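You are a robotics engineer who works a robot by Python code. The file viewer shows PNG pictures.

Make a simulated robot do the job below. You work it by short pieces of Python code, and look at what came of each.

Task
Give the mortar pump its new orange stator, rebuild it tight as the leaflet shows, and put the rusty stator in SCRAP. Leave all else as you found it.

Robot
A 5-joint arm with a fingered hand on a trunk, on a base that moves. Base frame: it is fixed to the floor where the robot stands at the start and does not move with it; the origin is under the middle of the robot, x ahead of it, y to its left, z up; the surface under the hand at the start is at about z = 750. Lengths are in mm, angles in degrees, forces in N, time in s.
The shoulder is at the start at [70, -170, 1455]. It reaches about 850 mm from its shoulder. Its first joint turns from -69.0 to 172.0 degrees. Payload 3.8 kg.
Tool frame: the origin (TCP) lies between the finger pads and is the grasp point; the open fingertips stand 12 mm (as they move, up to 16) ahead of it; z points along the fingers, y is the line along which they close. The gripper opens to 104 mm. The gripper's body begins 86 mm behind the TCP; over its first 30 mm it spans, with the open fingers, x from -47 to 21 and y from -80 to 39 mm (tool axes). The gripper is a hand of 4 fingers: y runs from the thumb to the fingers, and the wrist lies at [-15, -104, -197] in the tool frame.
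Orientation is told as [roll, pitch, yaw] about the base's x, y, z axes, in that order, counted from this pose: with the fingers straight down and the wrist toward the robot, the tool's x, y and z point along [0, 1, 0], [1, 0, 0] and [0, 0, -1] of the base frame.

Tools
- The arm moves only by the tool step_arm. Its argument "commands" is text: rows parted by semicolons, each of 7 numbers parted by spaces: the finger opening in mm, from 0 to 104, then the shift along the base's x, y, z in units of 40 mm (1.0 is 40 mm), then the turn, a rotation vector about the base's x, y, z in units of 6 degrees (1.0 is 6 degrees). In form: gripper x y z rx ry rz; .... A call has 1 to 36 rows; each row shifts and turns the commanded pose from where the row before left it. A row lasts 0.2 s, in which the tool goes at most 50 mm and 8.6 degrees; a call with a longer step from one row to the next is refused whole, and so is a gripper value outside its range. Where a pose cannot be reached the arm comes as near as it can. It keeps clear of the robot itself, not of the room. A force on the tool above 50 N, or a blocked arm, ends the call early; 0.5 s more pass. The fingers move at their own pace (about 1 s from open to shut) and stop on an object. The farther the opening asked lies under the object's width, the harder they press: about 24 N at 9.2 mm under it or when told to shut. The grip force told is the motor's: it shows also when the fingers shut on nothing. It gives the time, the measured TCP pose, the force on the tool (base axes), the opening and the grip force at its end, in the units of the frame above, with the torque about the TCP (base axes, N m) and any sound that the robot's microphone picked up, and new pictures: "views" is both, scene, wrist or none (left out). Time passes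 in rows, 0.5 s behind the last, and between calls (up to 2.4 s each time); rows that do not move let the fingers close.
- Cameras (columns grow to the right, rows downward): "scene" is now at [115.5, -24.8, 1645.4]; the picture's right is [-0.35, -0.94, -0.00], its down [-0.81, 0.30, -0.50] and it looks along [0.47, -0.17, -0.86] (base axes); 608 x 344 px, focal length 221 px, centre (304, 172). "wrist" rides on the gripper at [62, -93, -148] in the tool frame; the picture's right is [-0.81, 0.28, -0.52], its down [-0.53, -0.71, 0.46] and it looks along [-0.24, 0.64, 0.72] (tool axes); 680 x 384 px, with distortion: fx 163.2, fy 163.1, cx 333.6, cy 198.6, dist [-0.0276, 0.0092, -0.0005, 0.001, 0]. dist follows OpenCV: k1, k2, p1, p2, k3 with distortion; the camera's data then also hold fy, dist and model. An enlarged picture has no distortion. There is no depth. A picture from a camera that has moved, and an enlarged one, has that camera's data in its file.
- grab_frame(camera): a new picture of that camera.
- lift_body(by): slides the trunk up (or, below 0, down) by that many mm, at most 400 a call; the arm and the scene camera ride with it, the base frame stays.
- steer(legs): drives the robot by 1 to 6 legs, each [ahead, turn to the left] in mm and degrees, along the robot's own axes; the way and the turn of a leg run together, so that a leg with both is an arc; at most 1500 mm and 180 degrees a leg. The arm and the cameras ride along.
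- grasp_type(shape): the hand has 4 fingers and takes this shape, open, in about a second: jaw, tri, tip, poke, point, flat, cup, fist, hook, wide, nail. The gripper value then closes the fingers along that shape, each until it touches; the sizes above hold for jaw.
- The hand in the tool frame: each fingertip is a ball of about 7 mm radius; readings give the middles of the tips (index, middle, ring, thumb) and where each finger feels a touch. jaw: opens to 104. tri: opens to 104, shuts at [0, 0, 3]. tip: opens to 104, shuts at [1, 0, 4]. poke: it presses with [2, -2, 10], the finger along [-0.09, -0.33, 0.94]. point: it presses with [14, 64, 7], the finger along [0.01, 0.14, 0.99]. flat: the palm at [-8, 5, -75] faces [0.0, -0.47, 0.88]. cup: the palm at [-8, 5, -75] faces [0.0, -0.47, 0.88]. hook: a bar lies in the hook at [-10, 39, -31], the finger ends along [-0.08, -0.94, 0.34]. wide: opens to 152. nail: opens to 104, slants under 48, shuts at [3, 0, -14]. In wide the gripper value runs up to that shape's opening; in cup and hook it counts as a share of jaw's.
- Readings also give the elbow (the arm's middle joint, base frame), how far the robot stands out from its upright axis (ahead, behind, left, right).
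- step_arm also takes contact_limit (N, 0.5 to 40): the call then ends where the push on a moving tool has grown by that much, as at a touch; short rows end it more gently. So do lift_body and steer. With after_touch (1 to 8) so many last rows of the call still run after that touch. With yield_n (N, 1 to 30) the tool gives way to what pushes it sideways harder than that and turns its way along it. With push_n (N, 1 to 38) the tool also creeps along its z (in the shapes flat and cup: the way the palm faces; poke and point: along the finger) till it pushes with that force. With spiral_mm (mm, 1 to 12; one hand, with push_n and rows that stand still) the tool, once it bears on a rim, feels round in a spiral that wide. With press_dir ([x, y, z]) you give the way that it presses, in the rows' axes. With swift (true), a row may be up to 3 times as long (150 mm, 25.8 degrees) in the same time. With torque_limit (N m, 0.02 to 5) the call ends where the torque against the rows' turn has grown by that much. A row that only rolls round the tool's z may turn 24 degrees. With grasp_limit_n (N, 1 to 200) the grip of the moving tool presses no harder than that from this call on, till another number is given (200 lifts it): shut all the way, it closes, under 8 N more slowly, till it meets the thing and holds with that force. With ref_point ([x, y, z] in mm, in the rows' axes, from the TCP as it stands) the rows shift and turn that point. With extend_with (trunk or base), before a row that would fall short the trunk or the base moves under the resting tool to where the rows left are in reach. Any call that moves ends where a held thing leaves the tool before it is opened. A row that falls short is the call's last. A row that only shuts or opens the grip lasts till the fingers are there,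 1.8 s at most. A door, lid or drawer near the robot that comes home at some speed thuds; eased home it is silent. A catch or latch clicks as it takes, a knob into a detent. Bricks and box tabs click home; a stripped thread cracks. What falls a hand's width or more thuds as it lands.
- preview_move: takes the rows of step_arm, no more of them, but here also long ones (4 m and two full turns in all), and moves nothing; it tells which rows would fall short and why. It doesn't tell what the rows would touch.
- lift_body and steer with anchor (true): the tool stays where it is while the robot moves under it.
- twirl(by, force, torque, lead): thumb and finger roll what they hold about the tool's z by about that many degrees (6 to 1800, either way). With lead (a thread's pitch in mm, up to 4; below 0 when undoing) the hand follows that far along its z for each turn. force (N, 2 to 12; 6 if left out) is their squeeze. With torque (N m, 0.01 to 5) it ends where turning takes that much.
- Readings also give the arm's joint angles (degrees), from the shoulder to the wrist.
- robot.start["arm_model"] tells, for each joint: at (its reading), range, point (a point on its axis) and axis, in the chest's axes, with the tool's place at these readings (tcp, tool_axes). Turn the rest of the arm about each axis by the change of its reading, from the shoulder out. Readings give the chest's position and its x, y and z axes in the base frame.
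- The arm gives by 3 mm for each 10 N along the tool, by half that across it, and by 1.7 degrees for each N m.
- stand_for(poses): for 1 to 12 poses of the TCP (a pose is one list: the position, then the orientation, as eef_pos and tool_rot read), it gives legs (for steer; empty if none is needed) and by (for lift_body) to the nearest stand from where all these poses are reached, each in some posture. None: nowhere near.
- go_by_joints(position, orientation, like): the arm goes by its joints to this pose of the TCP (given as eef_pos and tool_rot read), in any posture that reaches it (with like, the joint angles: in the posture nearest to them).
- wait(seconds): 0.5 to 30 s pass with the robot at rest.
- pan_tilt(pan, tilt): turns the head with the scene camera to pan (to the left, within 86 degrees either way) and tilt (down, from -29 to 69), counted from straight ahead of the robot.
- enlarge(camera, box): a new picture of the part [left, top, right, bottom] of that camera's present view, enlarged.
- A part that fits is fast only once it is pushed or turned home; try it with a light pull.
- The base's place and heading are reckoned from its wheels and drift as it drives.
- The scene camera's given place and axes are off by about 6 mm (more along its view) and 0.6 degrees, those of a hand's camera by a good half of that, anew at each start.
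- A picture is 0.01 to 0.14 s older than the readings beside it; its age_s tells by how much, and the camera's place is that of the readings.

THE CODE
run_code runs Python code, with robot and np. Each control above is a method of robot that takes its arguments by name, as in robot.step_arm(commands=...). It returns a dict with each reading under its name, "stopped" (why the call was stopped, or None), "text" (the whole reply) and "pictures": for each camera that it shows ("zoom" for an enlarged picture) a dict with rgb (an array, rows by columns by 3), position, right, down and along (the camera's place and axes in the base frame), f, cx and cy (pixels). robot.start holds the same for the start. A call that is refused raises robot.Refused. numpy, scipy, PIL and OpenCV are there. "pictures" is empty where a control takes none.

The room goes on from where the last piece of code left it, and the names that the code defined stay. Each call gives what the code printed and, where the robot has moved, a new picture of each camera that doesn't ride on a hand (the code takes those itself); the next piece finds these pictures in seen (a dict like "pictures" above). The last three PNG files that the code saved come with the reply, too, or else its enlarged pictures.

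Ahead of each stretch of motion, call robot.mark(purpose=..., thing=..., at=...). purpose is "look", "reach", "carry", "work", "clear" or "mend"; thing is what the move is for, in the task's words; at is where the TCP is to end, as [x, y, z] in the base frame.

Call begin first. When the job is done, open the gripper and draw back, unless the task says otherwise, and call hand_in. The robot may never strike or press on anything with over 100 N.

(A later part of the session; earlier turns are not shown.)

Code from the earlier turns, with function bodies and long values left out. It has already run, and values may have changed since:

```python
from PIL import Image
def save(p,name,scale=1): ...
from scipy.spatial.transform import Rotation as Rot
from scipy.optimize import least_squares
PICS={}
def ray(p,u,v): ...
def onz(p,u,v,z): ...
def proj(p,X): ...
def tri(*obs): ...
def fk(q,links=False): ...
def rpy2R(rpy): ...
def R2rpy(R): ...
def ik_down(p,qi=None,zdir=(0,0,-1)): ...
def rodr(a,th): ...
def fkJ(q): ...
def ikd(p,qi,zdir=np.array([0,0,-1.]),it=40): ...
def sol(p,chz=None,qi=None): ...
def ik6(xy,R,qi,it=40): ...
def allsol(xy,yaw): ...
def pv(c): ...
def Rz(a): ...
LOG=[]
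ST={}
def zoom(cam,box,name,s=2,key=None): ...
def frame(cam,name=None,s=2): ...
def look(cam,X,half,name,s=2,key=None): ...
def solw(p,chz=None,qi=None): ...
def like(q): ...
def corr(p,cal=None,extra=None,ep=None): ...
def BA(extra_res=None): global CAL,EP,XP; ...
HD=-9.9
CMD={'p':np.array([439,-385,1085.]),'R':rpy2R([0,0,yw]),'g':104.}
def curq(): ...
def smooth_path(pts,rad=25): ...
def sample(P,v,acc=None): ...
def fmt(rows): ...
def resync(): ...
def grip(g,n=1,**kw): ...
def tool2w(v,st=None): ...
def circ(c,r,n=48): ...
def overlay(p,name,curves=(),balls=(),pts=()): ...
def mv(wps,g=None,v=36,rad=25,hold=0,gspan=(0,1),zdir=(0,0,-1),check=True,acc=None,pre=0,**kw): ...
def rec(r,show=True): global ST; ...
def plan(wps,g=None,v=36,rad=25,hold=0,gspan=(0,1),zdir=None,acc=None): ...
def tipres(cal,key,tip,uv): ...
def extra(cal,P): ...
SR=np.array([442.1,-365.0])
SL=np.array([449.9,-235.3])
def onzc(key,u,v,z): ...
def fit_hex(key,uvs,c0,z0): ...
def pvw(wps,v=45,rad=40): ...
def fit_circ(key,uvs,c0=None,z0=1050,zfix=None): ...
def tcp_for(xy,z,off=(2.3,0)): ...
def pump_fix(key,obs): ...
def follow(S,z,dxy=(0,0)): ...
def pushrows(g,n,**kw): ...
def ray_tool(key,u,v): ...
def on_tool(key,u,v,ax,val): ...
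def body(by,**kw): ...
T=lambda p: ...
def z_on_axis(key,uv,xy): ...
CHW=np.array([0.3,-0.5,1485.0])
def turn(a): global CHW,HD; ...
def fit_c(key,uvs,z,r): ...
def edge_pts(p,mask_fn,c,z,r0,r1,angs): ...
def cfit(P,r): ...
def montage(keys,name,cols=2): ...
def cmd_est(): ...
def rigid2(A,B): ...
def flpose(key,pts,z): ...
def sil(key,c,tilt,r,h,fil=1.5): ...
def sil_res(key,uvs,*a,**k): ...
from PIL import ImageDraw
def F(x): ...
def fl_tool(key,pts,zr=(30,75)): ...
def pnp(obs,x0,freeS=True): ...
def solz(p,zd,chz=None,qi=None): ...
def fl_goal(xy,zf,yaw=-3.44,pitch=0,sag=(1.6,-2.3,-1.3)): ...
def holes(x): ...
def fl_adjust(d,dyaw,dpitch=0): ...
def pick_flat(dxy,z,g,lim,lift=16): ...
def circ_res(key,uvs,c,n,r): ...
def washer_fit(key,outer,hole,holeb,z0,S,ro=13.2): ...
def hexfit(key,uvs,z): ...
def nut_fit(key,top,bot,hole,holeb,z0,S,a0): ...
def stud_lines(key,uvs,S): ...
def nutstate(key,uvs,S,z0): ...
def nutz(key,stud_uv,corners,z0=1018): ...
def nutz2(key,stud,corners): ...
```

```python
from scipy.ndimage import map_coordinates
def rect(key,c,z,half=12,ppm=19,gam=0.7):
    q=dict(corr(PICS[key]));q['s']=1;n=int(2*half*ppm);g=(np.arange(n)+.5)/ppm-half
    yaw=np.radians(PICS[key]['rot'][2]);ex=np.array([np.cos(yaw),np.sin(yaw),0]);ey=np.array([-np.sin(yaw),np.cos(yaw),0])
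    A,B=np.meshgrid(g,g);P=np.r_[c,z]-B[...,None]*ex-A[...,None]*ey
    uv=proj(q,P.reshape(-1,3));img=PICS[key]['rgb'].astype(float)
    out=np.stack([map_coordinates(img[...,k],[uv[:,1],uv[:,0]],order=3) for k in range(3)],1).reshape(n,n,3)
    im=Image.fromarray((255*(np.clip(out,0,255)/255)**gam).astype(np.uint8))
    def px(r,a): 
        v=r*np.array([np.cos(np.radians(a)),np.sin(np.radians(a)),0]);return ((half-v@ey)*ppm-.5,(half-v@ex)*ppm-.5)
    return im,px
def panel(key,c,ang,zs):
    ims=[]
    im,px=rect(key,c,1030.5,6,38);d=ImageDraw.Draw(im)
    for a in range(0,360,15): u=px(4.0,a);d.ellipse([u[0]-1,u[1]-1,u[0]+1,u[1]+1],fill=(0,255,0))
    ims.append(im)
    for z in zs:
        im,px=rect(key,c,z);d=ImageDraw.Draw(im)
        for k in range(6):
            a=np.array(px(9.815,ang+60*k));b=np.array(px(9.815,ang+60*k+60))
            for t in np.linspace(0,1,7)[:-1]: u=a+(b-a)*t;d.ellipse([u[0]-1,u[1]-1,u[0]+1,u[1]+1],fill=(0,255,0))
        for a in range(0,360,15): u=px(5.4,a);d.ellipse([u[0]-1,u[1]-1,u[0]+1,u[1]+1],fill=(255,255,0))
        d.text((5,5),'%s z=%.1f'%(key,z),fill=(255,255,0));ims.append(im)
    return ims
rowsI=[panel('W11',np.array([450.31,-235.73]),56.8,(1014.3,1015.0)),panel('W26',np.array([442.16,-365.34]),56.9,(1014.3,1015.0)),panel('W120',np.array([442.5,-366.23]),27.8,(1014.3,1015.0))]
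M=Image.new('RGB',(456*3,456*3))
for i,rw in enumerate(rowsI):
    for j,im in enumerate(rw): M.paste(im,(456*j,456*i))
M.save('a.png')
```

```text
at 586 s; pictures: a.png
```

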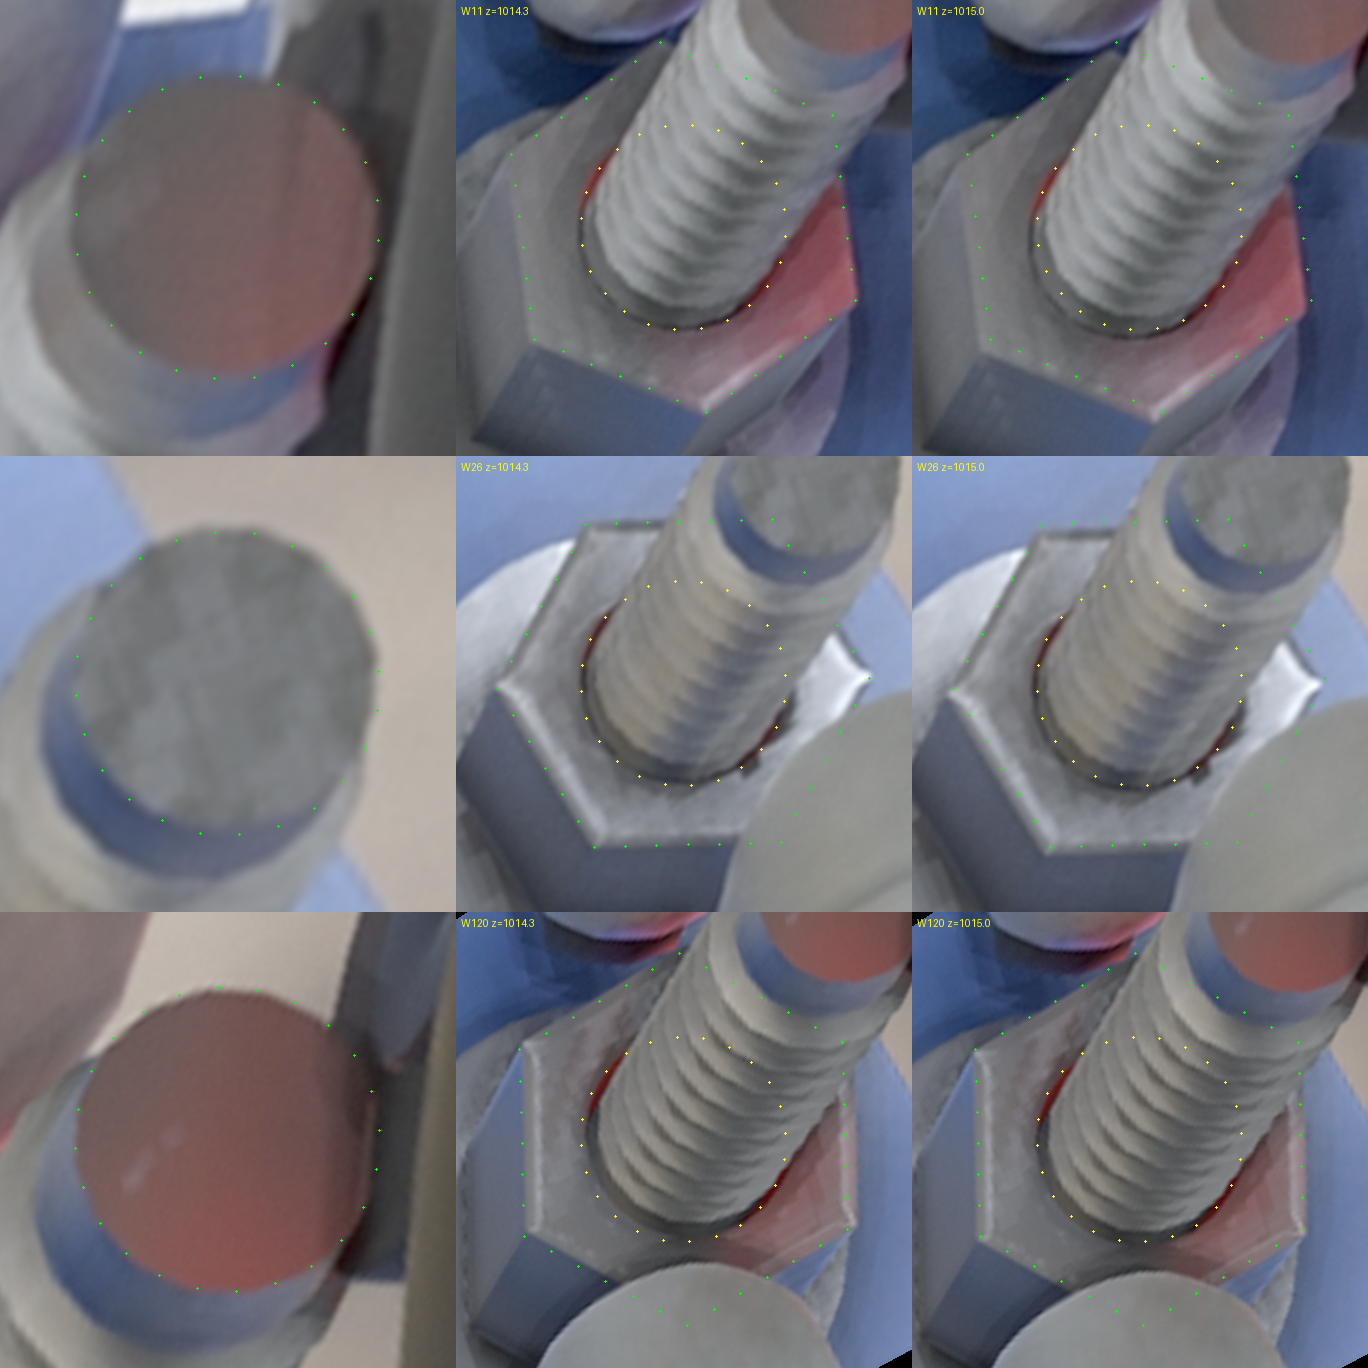

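```python
def pinch_pose(P,psi,tp,q0):
    """tool point tp at world P, pinch axis (tool y) level at azimuth psi; lean about it is free"""
    def f(q):
        p,R=fkJ(q)[:2];R=Rz(HD)@R;p=Rz(HD)@p+CHW
        y=R[:,1];return np.r_[p+R@tp-P,300*y[2],300*(np.arctan2(y[1],y[0])-np.radians(psi))]
    s=least_squares(f,q0);p,R=fkJ(s.x)[:2];R=Rz(HD)@R;p=Rz(HD)@p+CHW
    return s.x,p,R,np.abs(s.fun).max()
tp=np.array([2.8,-0.5,-13.])
for S in (SR,SL):
    q=solw(tcp_for(S,1000.3))[0];y0=solw(tcp_for(S,1000.3))[2]
    for d in (30,20,10,0,-10,-20,-30):
        qq,p,R,e=pinch_pose(np.r_[S[:2],1013.3],y0+d,tp,q);print(round(y0+d,1),qq,'lean',np.degrees(np.arcsin(R[2,0])).round(1),'zdir',R[:,2],round(e,2))
```

```text
-3.3 [  1.33  14.69 101.88 -64.15  -8.59] lean -20.0 zdir [-0.02 -0.34 -0.94] 0.0
-13.3 [  2.5   15.12 101.26 -67.5    3.13] lean -13.2 zdir [-0.05 -0.22 -0.97] 0.0
-23.3 [  2.89  15.62 100.98 -69.43  15.08] lean -6.8 zdir [-0.05 -0.11 -0.99] 0.0
-33.3 [  2.49  16.19 101.13 -69.99  27.45] lean -0.1 zdir [-0. -0. -1.] 0.0
-43.3 [  1.13  16.86 101.71 -68.73  40.64] lean 7.5 zdir [ 0.09  0.09 -0.99] 0.0
-53.3 [ -1.75  17.79 102.61 -63.96  55.65] lean 17.4 zdir [ 0.24  0.18 -0.95] 0.0
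-63.3 [ -9.48  20.16 101.14 -41.63  79.86] lean 40.0 zdir [ 0.57  0.29 -0.77] 0.0
19.8 [ -2.51  -2.54 107.59 -62.55 -38.68] lean -22.8 zdir [ 0.13 -0.36 -0.92] 0.0
9.8 [ -0.62  -1.52 106.86 -67.02 -25.19] lean -14.2 zdir [ 0.04 -0.24 -0.97] 0.0
-0.2 [  0.13  -0.63 106.48 -69.08 -12.38] lean -6.9 zdir [-0.   -0.12 -0.99] 0.0
-10.2 [ -0.03   0.15 106.5  -69.49   0.17] lean -0.1 zdir [-0. -0. -1.] 0.0
-20.2 [ -1.02   0.85 106.87 -68.33  12.75] lean 6.9 zdir [ 0.04  0.11 -0.99] 0.0
-30.2 [ -2.89   1.46 107.45 -65.22  25.62] lean 14.5 zdir [ 0.13  0.22 -0.97] 0.0
-40.2 [ -5.86   1.98 107.89 -59.    39.21] lean 23.9 zdir [ 0.26  0.31 -0.91] 0.0
at 586 s; pictures: none, as the robot has not moved
```

```python
for k,uv in (('W117',(861,255)),('W118',(877,216)),('W119',(882,237)),('W120',(914,230))):
    p=PICS[k];R=rpy2R(p['rot']);print(k,R.T@(onzc(k,*uv,1030.5)-p['tcp']),p['tcp'],np.array(p['position'])-p['tcp']-R@[62,-93,-148])
print(ST['fingertips'],CMD['p'],cmd_est(),R2rpy(CMD['R']))
def rows_to(poses):
    p0,Rp=CMD['p'].copy(),CMD['R'].copy();rows=[]
    for p,R,g in poses:
        rv=np.degrees(Rot.from_matrix(R@Rp.T).as_rotvec());rows.append([g,*((p-p0)/40),*(rv/6)]);p0,Rp=p,R
    return rows
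def arc(P,psis,g,tp=tp):
    q=curq();out=[]
    for s in psis:
        q,p,R,e=pinch_pose(P,s,tp,q);assert e<0.2;out.append((p,R,g))
    return out
P=CMD['p']+CMD['R']@tp
print(robot.preview_move(commands=fmt(rows_to(arc(P,np.arange(-36,-53,-3),0))))['text'])
```

```text
W117 [  3.76  -1.22 -31.08] [ 441.2 -370.   999.4] [-0.59  0.17 -0.48]
W118 [  3.05  -0.33 -29.09] [ 442.1 -368.6 1001.4] [-0.04  0.55 -1.02]
W119 [ -0.49   0.04 -29.9 ] [ 442.6 -365.5 1000.6] [-0.82 -0.61 -0.34]
W120 [ -0.51   0.16 -29.9 ] [ 442.6 -365.5 1000.6] [-0.82 -0.61 -0.34]
[[3.0, 18.8, -14.1], [-8.1, -3.6, -50.3], [-24.8, -6.5, -55.5], [3.7, -17.7, -16.3]] [ 441.59 -367.85 1000.9 ] [ 441.49 -367.78 1000.95] [  0.    -0.   -33.49]
every row is in reach
fingertips at the last pose, as now bent (base frame): [[455.0, -381.0, 1015.0], [425.0, -375.0, 1047.0], [410.0, -385.0, 1048.0], [431.0, -352.0, 1017.0]]
at 586 s; pictures: scene
```

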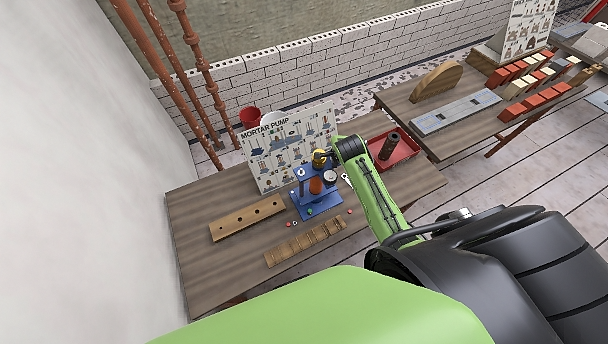

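```python
def run_poses(poses,hold=0,**kw):
    rows=rows_to(poses)+[[poses[-1][2],0,0,0,0,0,0]]*hold
    p0,R0_=CMD['p'].copy(),CMD['R'].copy()
    r=rec(robot.step_arm(commands=fmt(rows),**kw));CMD['g']=poses[-1][2]
    if not r['stopped']: CMD['p'],CMD['R']=poses[-1][0].copy(),poses[-1][1].copy();print('   err',np.array(r['eef_pos'])-CMD['p'],np.array(r['tool_rot'])-R2rpy(CMD['R']))
    else: print('   CMD not updated');
    return r
P=CMD['p']+CMD['R']@tp+[0,-0.3,-0.6];print(P)
robot.mark(purpose='work',thing='right nut',at=[441.5,-368,1000.3])
r=run_poses(arc(P,[-31,-29.5],23))
p=look('wrist',[442.1,-365,1018],30,'a.png',2,'W121')
```

```text
[ 442.72 -365.53 1013.3 ]
pos [441.8, -369.5, 1001.3] rot [-2.7, -0.1, -29.4] F [0.0, -0.8, -0.1] M [0.02, -0.03, -0.02] w 23.1 g 0.1 chz 1484.4   
   err [ 0.33 -0.74  0.85] [ 0.04 -0.1   0.1 ]
at 587 s; pictures: scene, a.png
```

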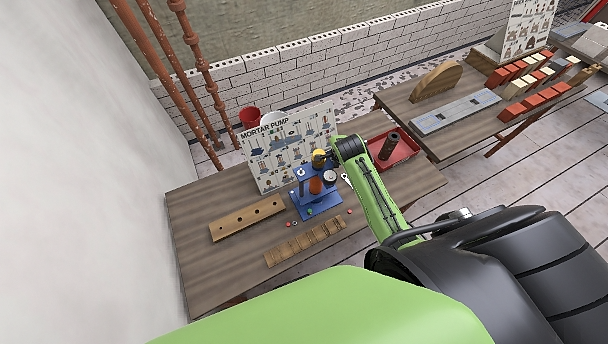

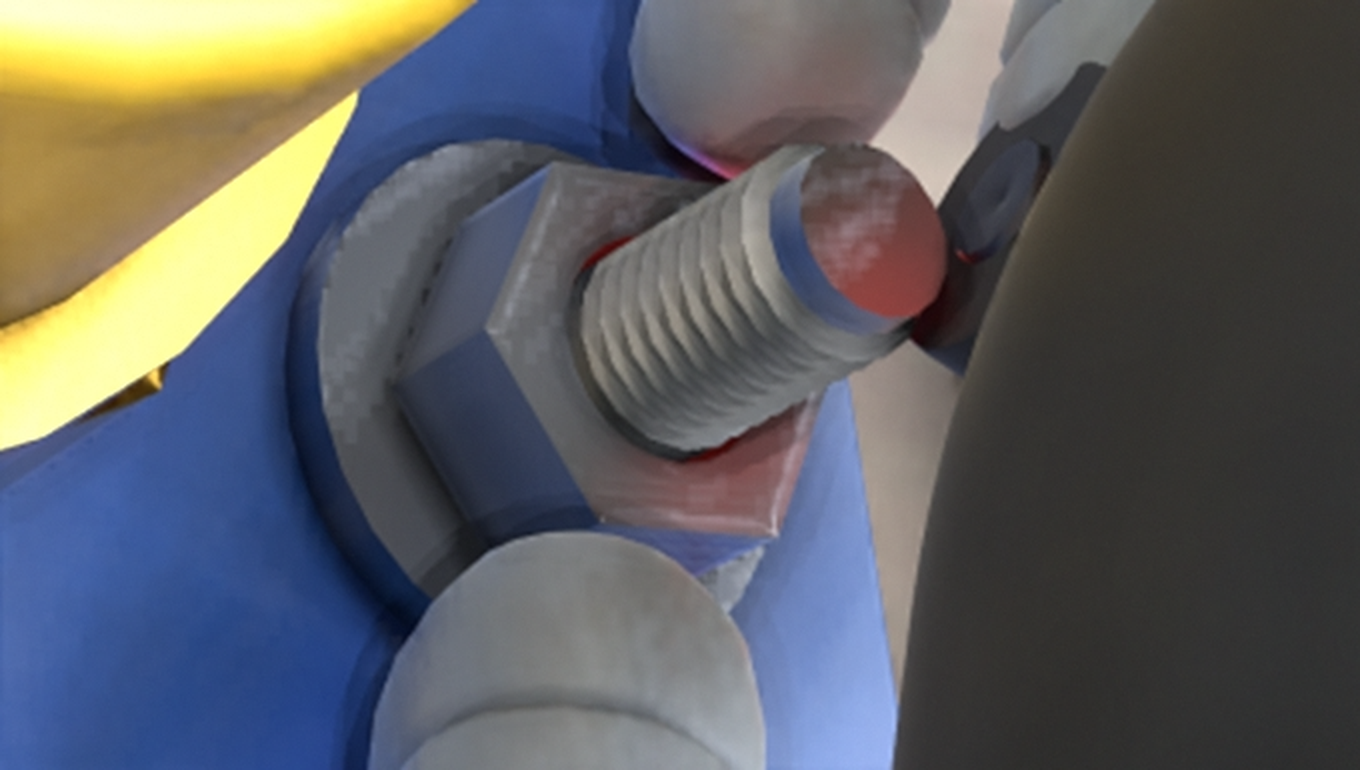

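```python
a=nutz2('W121',[(801,200),(850,144),(947,255),(895,319)],[(551,162),(486,331),(594,526),(778,538)])
p=PICS['W121'];R=rpy2R(p['rot']);c=onzc('W121',874,231,1030.5);print(R.T@(np.r_[c[:2],1013]-p['tcp']))
r=grip(0,1,grasp_limit_n=200)
P2=P+[0,0,-0.8]
r=run_poses(arc(P2,np.arange(-32.5,-51,-3),0),hold=2,torque_limit=0.7)
print(ST['fingertips'],ST['text'][:600])
p=look('wrist',[442.1,-365,1018],30,'a.png',2,'W122')
```

```text
W121 stud r 3.97 [ 443.31 -365.66] angle 27.6 r 9.97 top z 1014.82 res 0.15
[  3.56  -0.59 -11.88]
pos [441.4, -369.3, 1001.6] rot [-2.7, -0.1, -29.4] F [-0.9, -1.7, 1.1] M [0.0, -0.01, 0.0] w 12.9 g 23.6 chz 1484.4   {'mean force': [-0.43, -0.82, 0.49], 'touch': [[1.9, 8.8, -7.9], None, None, [4.5, -9.4, -11.3]]}
   tips [[3.1, 13.9, -12.5], [-9.3, -3.9, -52.8], [-25.5, -7.3, -62.0], [3.3, -15.4, -14.6]]
pos [441.5, -367.0, 1000.3] rot [14.2, 0.0, -50.6] F [-4.0, -4.1, 3.2] M [0.03, -0.03, 0.0] w 12.7 g 23.7 chz 1483.7   {'mean force': [-2.84, -4.99, 2.95], 'touch': [[2.6, 9.3, -9.2], None, None, [3.9, -10.1, -9.4]]}
   err [-1.89 -1.37  1.09] [ 0.07  0.   -0.1 ]
[[3.1, 13.9, -12.5], [-9.0, -1.6, -59.3], [-25.4, -3.7, -64.9], [3.3, -15.4, -14.6]] time_s: 590.6
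eef_pos: [441.5, -367.0, 1000.3]
tool_rot: [14.2, 0.0, -50.6]
wrist_force: [-4.0, -4.1, 3.2]
mean force: [-2.84, -4.99, 2.95]
moment: [0.03, -0.03, 0.0]
width: 12.7
grip_force: 23.7
shape: nail
fingertips: [[3.1, 13.9, -12.5], [-9.0, -1.6, -59.3], [-25.4, -3.7, -64.9], [3.3, -15.4, -14.6]]
touch: [[2.6, 9.3, -9.2], -, -, [3.9, -10.1, -9.4]]
joint angles: [-0.5, 17.5, 0.0, 102.4, 0.0, -66.3, 51.1]
elbow: [47.3, -283.4, 1162.9]
joints allow a turn about the tool's z of: [0.0, 0.0]
trunk travel left (down, up): [-936.0, 4.0]
robot x, y, heading: [-2.4, -2.8, -10.3]
stands out: [543.
at 591 s; pictures: scene, a.png
```

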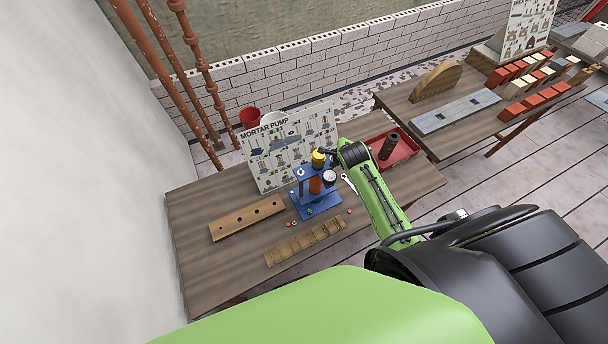

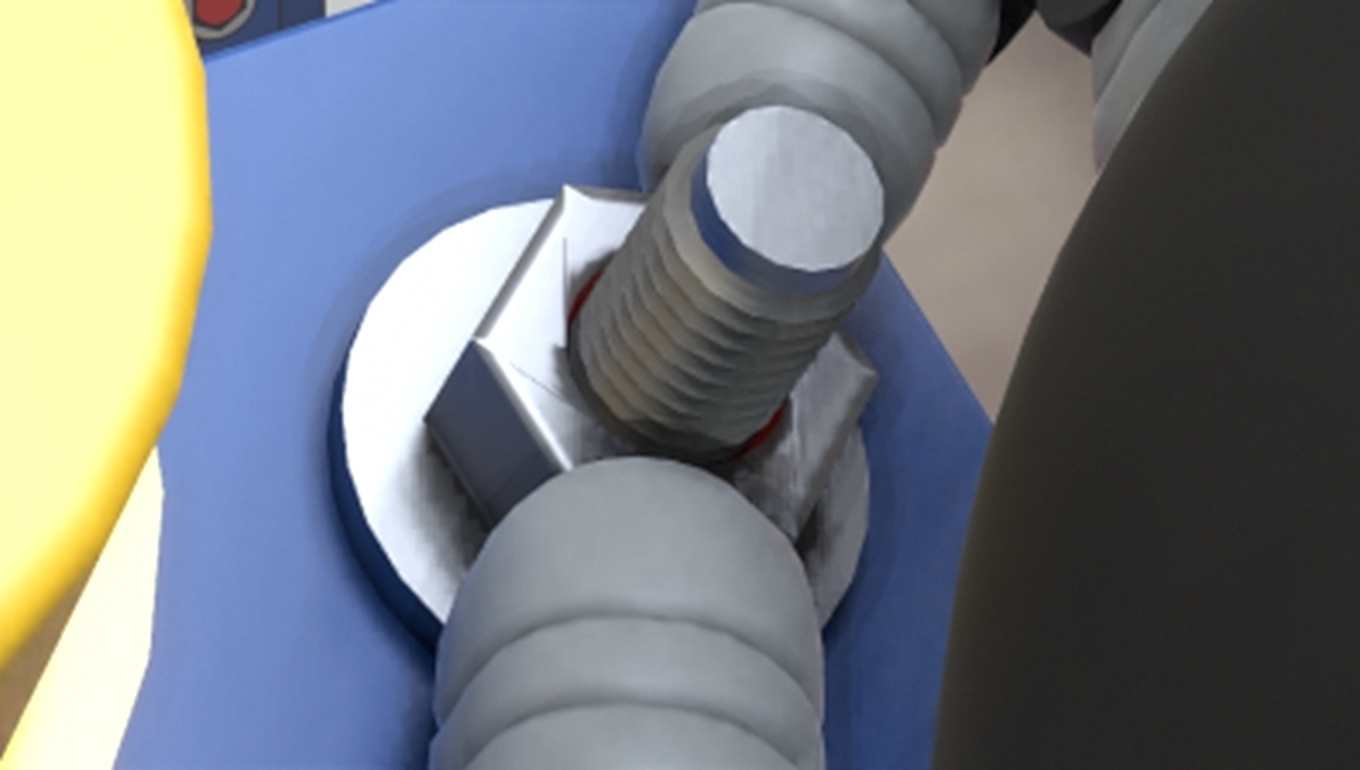

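```python
a=nutz2('W122',[(706,172),(780,106),(884,205),(815,272)],[(567,183),(473,342),(878,378)])
print(ST['moment'],ST['mean force'])
```

```text
W122 stud r 4.04 [ 443.2  -366.11] angle 59.7 r 9.84 top z 1014.77 res 0.17
[0.03, -0.03, 0.0] [-2.84, -4.99, 2.95]
at 591 s; pictures: none, as the robot has not moved
```

```python
tp=np.array([3.2,-0.4,-9.8])
Pm=np.array(ST['eef_pos'])+rpy2R(ST['tool_rot'])@tp;print(Pm,CMD['p']+CMD['R']@tp)
def arc(P,psis,g):
    q=curq();out=[]
    for s in psis:
        q,p,R,e=pinch_pose(P,s,tp,q);assert e<0.2;out.append((p,R,g))
    return out
PR=np.array([442.3,-365.9,1010.0])
def stroke(P,a0,a1,lim,step=3):
    cur=np.degrees(np.arctan2(CMD['R'][1,1],CMD['R'][0,1]))
    if CMD['g']<20: grip(24,1)
    n=max(1,int(np.ceil(abs(a0-cur)/6)))
    run_poses(arc(P,np.linspace(cur,a0,n+1)[1:],24))
    grip(0,1)
    n=int(np.ceil((a0-a1)/step))
    r=run_poses(arc(P,np.linspace(a0,a1,n+1)[1:],0),hold=1,torque_limit=lim)
    print(ST['fingertips']);return r
r=stroke(PR,-27,-52,0.45)
p=look('wrist',[442.1,-365,1018],30,'a.png',2,'W123')
```

```text
[ 441.79 -366.25 1010.59] [ 443.69 -364.87 1009.49]
pos [441.6, -365.4, 1000.6] rot [14.2, -0.1, -50.6] F [0.4, 0.8, 0.6] M [0.02, 0.02, -0.01] w 24.6 g 0.1 chz 1484.4   {'mean force': [-0.71, -1.37, 0.73]}
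   tips [[2.6, 19.2, -13.3], [-8.5, -2.8, -51.6], [-25.3, -5.8, -59.1], [2.7, -20.6, -15.1]]
pos [441.0, -369.6, 1001.0] rot [-4.5, -0.1, -27.0] F [0.6, -0.2, 0.7] M [-0.01, 0.02, 0.0] w 24.4 g 0.2 chz 1484.4   
   err [0.14 0.01 0.52] [-0.03 -0.1  -0.  ]
pos [441.0, -369.3, 1000.8] rot [-4.5, 0.2, -27.1] F [-0.2, -1.0, 0.3] M [-0.02, 0.02, 0.0] w 13.0 g 23.9 chz 1484.4   {'mean force': [0.16, -0.52, 0.34], 'touch': [[-0.1, 7.9, -10.3], None, None, [0.6, -8.8, -9.7]]}
   tips [[2.7, 13.0, -13.4], [-8.5, -3.9, -53.1], [-24.8, -6.9, -61.4], [3.5, -15.5, -14.8]]
pos [441.4, -366.0, 1002.4] rot [15.8, -0.1, -52.2] F [-1.2, -1.4, 3.9] M [0.0, 0.01, 0.04] w 11.3 g 24.0 chz 1484.7   {'touch': [[0.5, 8.6, -9.3], None, None, [0.0, -9.2, -9.4]]}
   err [-0.78  0.5   2.7 ] [ 0.3 -0.1 -0.2]
[[3.2, 12.8, -13.3], [-7.9, -2.5, -59.1], [-25.5, -4.2, -66.2], [3.5, -15.5, -14.8]]
at 597 s; pictures: scene, a.png
```

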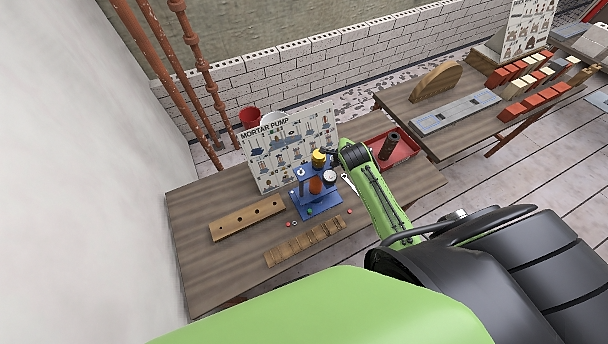

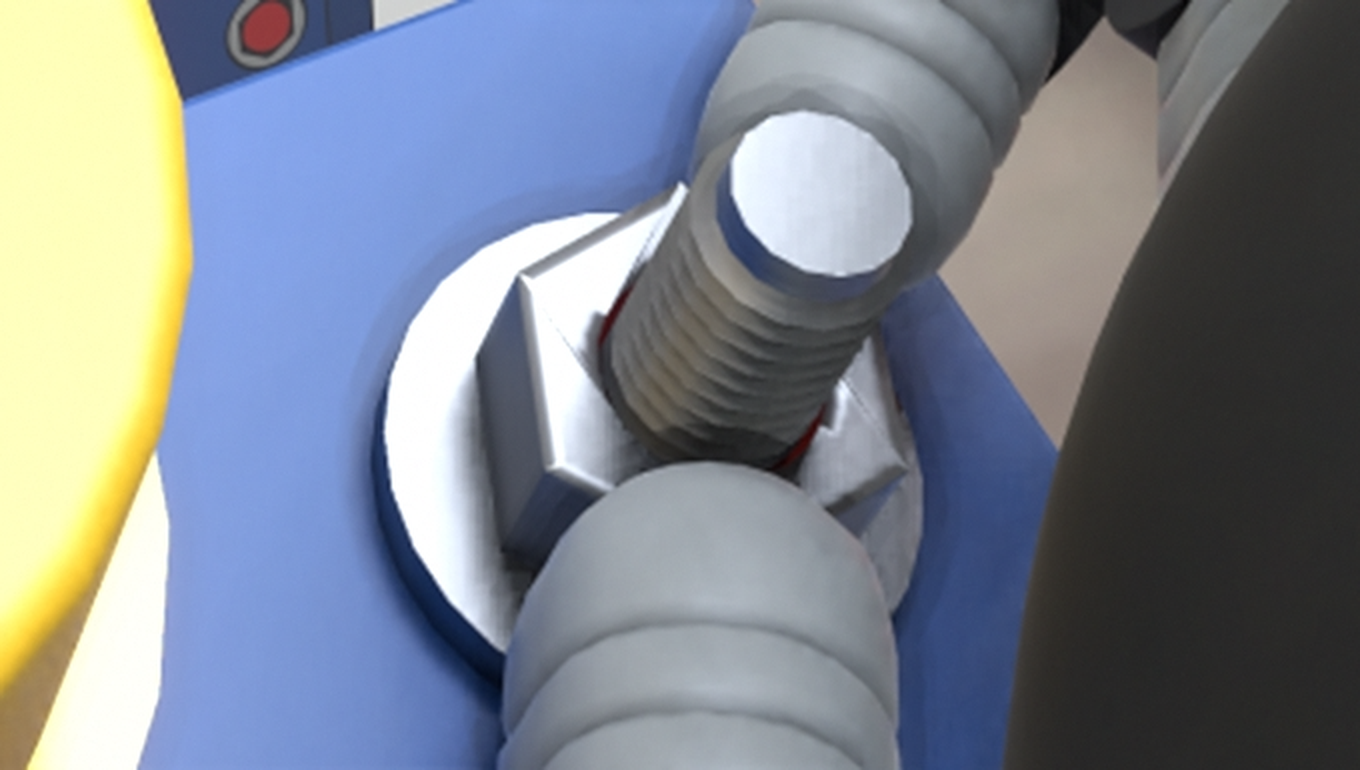

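```python
a=nutz2('W123',[(730,178),(804,111),(913,208),(840,276)],[(682,181),(519,275),(549,472),(908,468)])
```

```text
W123 stud r 4.06 [ 442.37 -366.98] angle 33.1 r 9.90 top z 1014.58 res 0.11
at 597 s; pictures: none, as the robot has not moved
```

```python
PR=np.array([442.3,-365.9,1010.2])
r=stroke(PR,-26,-52,0.45)
p=look('wrist',[442.1,-365,1018],30,'a.png',2,'W124')
```

```text
pos [441.4, -366.9, 1002.2] rot [15.6, -0.2, -52.3] F [0.0, 0.0, -0.3] M [0.01, -0.04, -0.01] w 25.4 g 0.1 chz 1484.4   {'mean force': [-0.08, 0.6, -0.06]}
   tips [[2.2, 19.6, -13.7], [-7.8, -4.1, -48.3], [-25.2, -7.0, -55.9], [1.1, -20.7, -15.2]]
pos [440.5, -369.4, 1001.8] rot [-5.0, 0.1, -26.3] F [0.1, 0.0, 0.8] M [0.04, 0.01, -0.02] w 24.8 g 0.0 chz 1484.4   
   err [-0.38  0.33  1.07] [ 0.13  0.1  -0.3 ]
pos [440.9, -369.5, 1001.8] rot [-5.0, 0.1, -26.3] F [1.0, -0.5, 0.4] M [0.05, -0.04, 0.05] w 14.7 g 23.8 chz 1484.4   {'mean force': [0.3, -0.75, 0.32], 'touch': [[3.3, 10.2, -6.5], None, None, [3.9, -11.5, -11.1]]}
   tips [[2.5, 14.7, -13.1], [-7.8, -4.2, -52.4], [-25.6, -6.9, -60.6], [2.1, -16.3, -15.1]]
pos [440.3, -367.5, 997.6] rot [15.5, 0.3, -52.4] F [-4.0, -3.6, 1.7] M [-0.03, 0.02, -0.01] w 12.0 g 24.5 chz 1483.5   {'touch': [[6.1, 8.1, -7.2], None, None, [1.5, -9.7, -9.9]]}
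   err [-1.88 -1.   -2.3 ] [ 0.02  0.3  -0.4 ]
[[6.5, 13.3, -13.3], [-9.0, -3.3, -58.0], [-25.1, -5.2, -65.4], [0.6, -13.8, -15.5]]
at 604 s; pictures: scene, a.png
```

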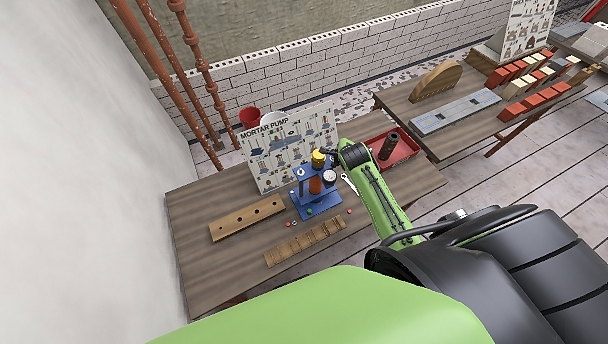

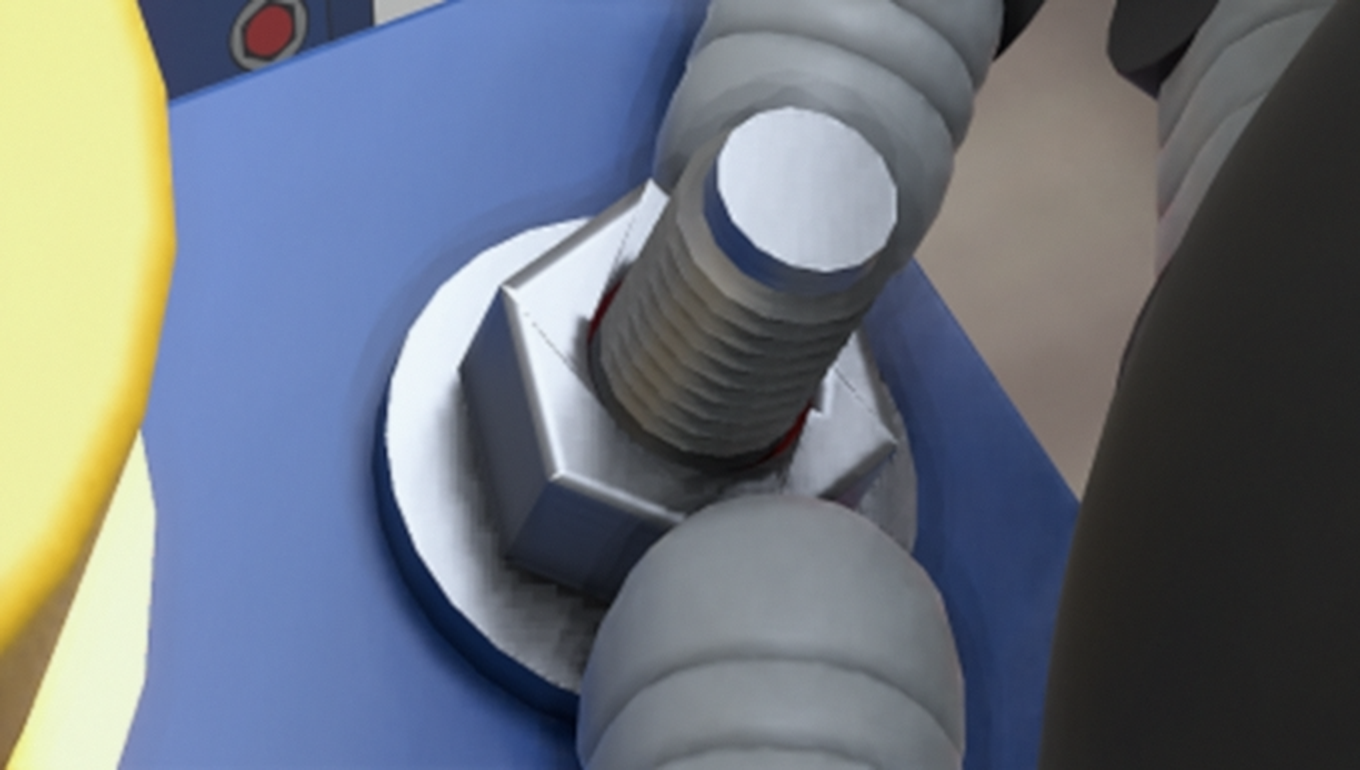

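```python
a=nutz2('W124',[(716,175),(790,107),(897,205),(825,272)],[(651,177),(499,288),(552,479),(899,445)])
print(ST['text'][:330])
```

```text
W124 stud r 4.08 [ 442.95 -367.31] angle 38.9 r 9.91 top z 1014.66 res 0.17
time_s: 604.4
eef_pos: [440.3, -367.5, 997.6]
tool_rot: [15.5, 0.3, -52.4]
wrist_force: [-4.0, -3.6, 1.7]
moment: [-0.03, 0.02, -0.01]
width: 12.0
grip_force: 24.5
shape: nail
fingertips: [[6.5, 13.3, -13.3], [-9.0, -3.3, -58.0], [-25.1, -5.2, -65.4], [0.6, -13.8, -15.5]]
touch: [[6.1, 8.1, -7.2], -, -, [1.5, -9.7, -9.9]]
joint
at 604 s; pictures: none, as the robot has not moved
```

```python
grip(23,1)
cur=np.degrees(np.arctan2(CMD['R'][1,1],CMD['R'][0,1]))
PR=np.array([442.6,-365.8,1009.7])
r=run_poses(arc(PR,np.linspace(cur,-33.4,5)[1:],23))
r=rec(robot.twirl(by=110,force=8))
p=look('wrist',[442.1,-365,1018],30,'a.png',2,'W125')
```

```text
pos [440.1, -367.7, 999.3] rot [15.5, 0.2, -52.4] F [-0.4, 1.1, -1.4] M [0.06, 0.0, 0.01] w 23.0 g 0.1 chz 1483.7   {'mean force': [-0.64, -0.73, 0.9]}
   tips [[2.4, 19.0, -14.3], [-8.4, -3.7, -53.4], [-25.2, -5.7, -62.0], [2.1, -19.0, -14.1]]
pos [441.1, -368.7, 999.7] rot [-0.1, 0.0, -33.6] F [0.2, -0.6, 0.0] M [-0.02, 0.02, -0.01] w 23.1 g 0.1 chz 1483.7   
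   err [-0.06  0.01 -0.21] [ 0.05 -0.   -0.2 ]
pos [441.0, -368.7, 999.5] rot [-0.1, 0.2, -33.7] F [0.6, 0.3, 0.3] M [0.03, 0.02, 0.02] w 22.5 g 0.2 chz 1483.7   {'mean force': [-0.44, -1.6, 0.53], 'fingers rolled': 107.0, 'strokes': 5}
at 621 s; pictures: scene, a.png
```

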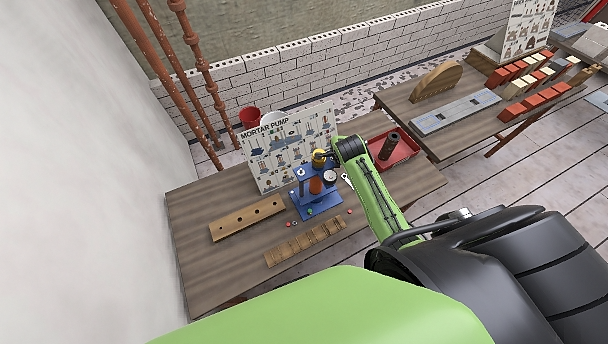

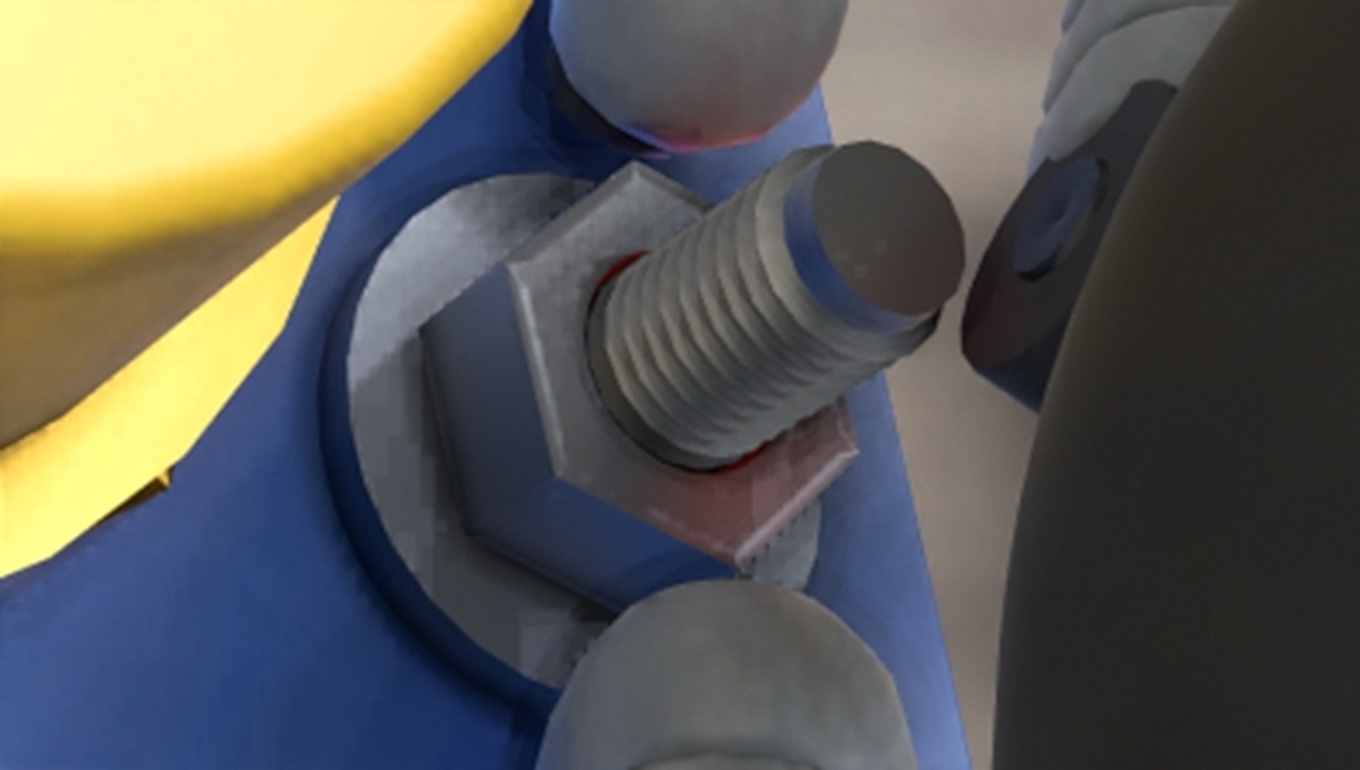

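```python
a=nutz2('W125',[(812,195),(865,140),(965,252),(912,317)],[(636,160),(506,264),(556,477),(738,572),(860,453)])
print(ST['fingertips'])
c=fit_circ('W125',[(812,195),(865,140),(965,252),(912,317)],zfix=1030.5)[0][1:]
ims=panel('W125',c,a[0],(1014.0,1014.5));M=Image.new('RGB',(456*3,456))
for j,im in enumerate(ims): M.paste(im,(456*j,0))
M.save('b.png')
```

```text
W125 stud r 4.03 [ 443.29 -366.89] angle 0.4 r 9.95 top z 1014.39 res 0.12
[[7.6, 18.7, -12.1], [-7.8, -2.9, -51.3], [-26.2, -5.2, -60.1], [-4.7, -18.3, -14.9]]
at 621 s; pictures: b.png
```

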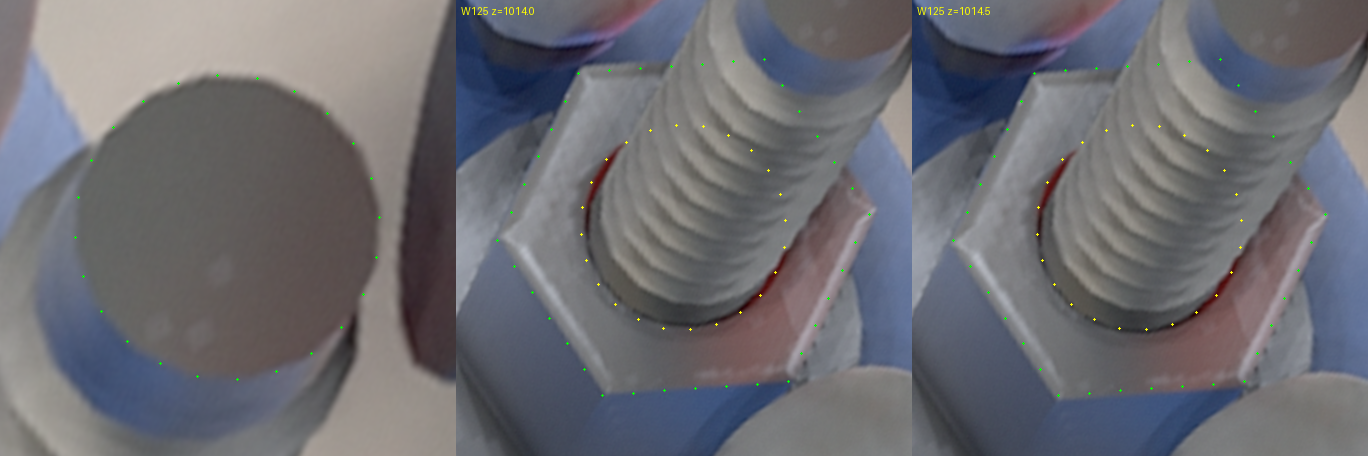

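```python
r=rec(robot.twirl(by=60,force=12))
p=look('wrist',[442.1,-365,1018],30,'a.png',2,'W126')
```

```text
pos [441.9, -370.3, 1000.2] rot [-0.1, 0.1, -33.7] F [2.8, -1.2, 0.5] M [-0.04, -0.02, -0.05] w 13.9 g 12.4 chz 1483.6 STOP: thumb and finger are shut, and hold nothing between them {'mean force': [1.97, -1.1, 0.23], 'touch': [[4.5, 9.0, -5.7], None, None, [3.0, -10.1, -14.7]], 'fingers rolled': 0.0, 'strokes': 0}
at 631 s; pictures: scene, a.png
```

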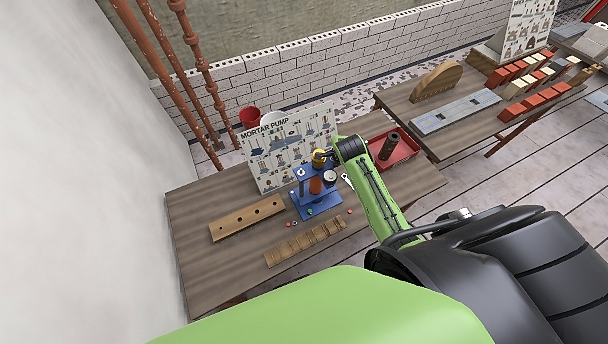

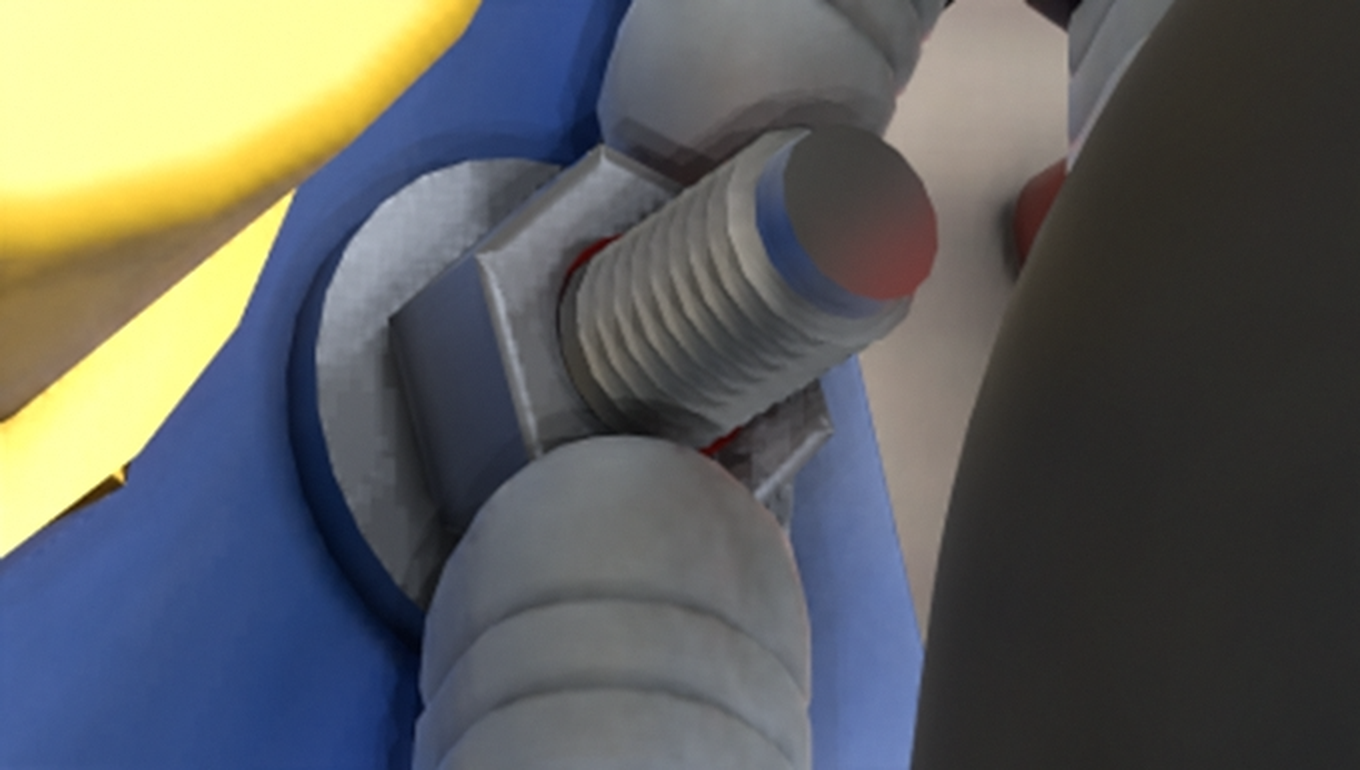

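```python
a=nutz2('W126',[(783,183),(838,125),(938,237),(885,300)],[(604,143),(476,254),(833,430)])
CMD['g']=0
Pm=np.array(ST['eef_pos'])+rpy2R(ST['tool_rot'])@tp;print(Pm,ST['fingertips'])
PR=np.array([443.1,-366.3,1009.9])
r=run_poses(arc(PR,np.linspace(-33.4,-50,7)[1:],0),hold=3,torque_limit=0.4,grasp_limit_n=14)
print(ST['fingertips'])
p=look('wrist',[442.1,-365,1018],30,'a.png',2,'W127')
```

```text
W126 stud r 4.01 [ 443.51 -366.2 ] angle 2.0 r 9.88 top z 1014.32 res 0.05
[ 443.37 -367.41 1010.  ] [[2.8, 15.3, -12.4], [-7.7, -3.1, -59.0], [-25.0, -4.5, -64.6], [1.5, -15.9, -13.7]]
pos [442.3, -366.3, 1000.4] rot [13.3, -0.1, -49.8] F [0.9, -1.9, 3.9] M [-0.08, 0.03, 0.17] w 11.4 g 14.0 chz 1483.9   {'mean force': [0.57, -2.07, 3.14], 'touch': [[0.2, 9.4, -7.1], None, None, [3.2, -10.5, -8.0]]}
   err [-0.4   0.86  0.77] [-0.02 -0.1   0.2 ]
[[3.0, 12.8, -13.4], [-8.2, -1.3, -59.4], [-25.0, -4.5, -64.6], [0.5, -15.1, -15.2]]
at 635 s; pictures: scene, a.png
```

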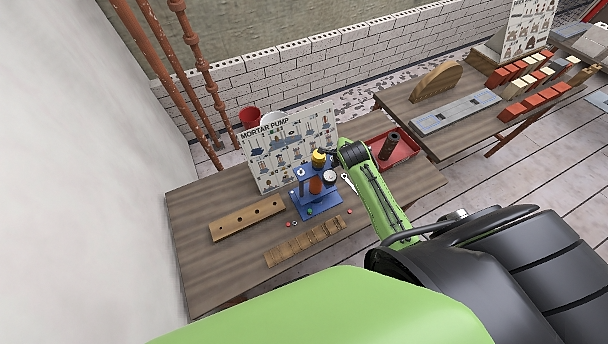

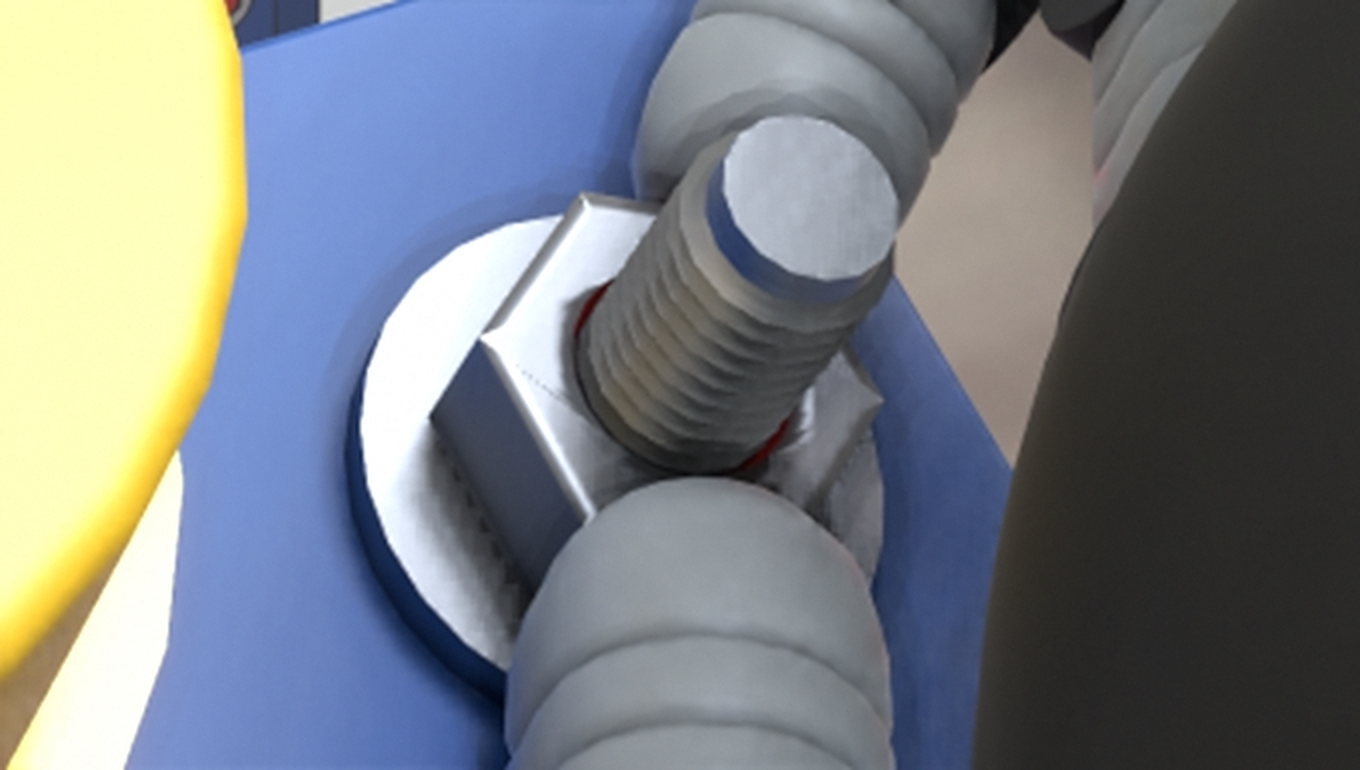

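```python
a=nutz2('W127',[(722,180),(795,115),(899,215),(830,280)],[(583,192),(480,338),(884,402),(588,523)])
```

```text
W127 stud r 4.04 [ 443.07 -366.59] angle 57.3 r 9.82 top z 1014.33 res 0.16
at 635 s; pictures: none, as the robot has not moved
```

```python
r=run_poses(arc(PR,[-50.5,-51,-52],0),hold=3,torque_limit=0.4,grasp_limit_n=200)
print(ST['fingertips'])
p=look('wrist',[442.1,-365,1018],30,'a.png',2,'W128')
```

```text
pos [442.2, -366.2, 1000.5] rot [15.5, -0.2, -51.9] F [-2.0, -2.3, 5.0] M [-0.05, 0.03, 0.23] w 11.0 g 23.7 chz 1485.1   {'mean force': [-2.0, -2.32, 4.39], 'touch': [[0.5, 8.4, -6.3], None, None, [3.1, -10.0, -6.7]]}
   err [-0.78  0.71  0.9 ] [ 0.03 -0.2   0.1 ]
[[3.9, 12.4, -12.9], [-7.9, -1.5, -58.2], [-25.0, -4.5, -64.6], [0.5, -15.1, -15.2]]
at 637 s; pictures: scene, a.png
```

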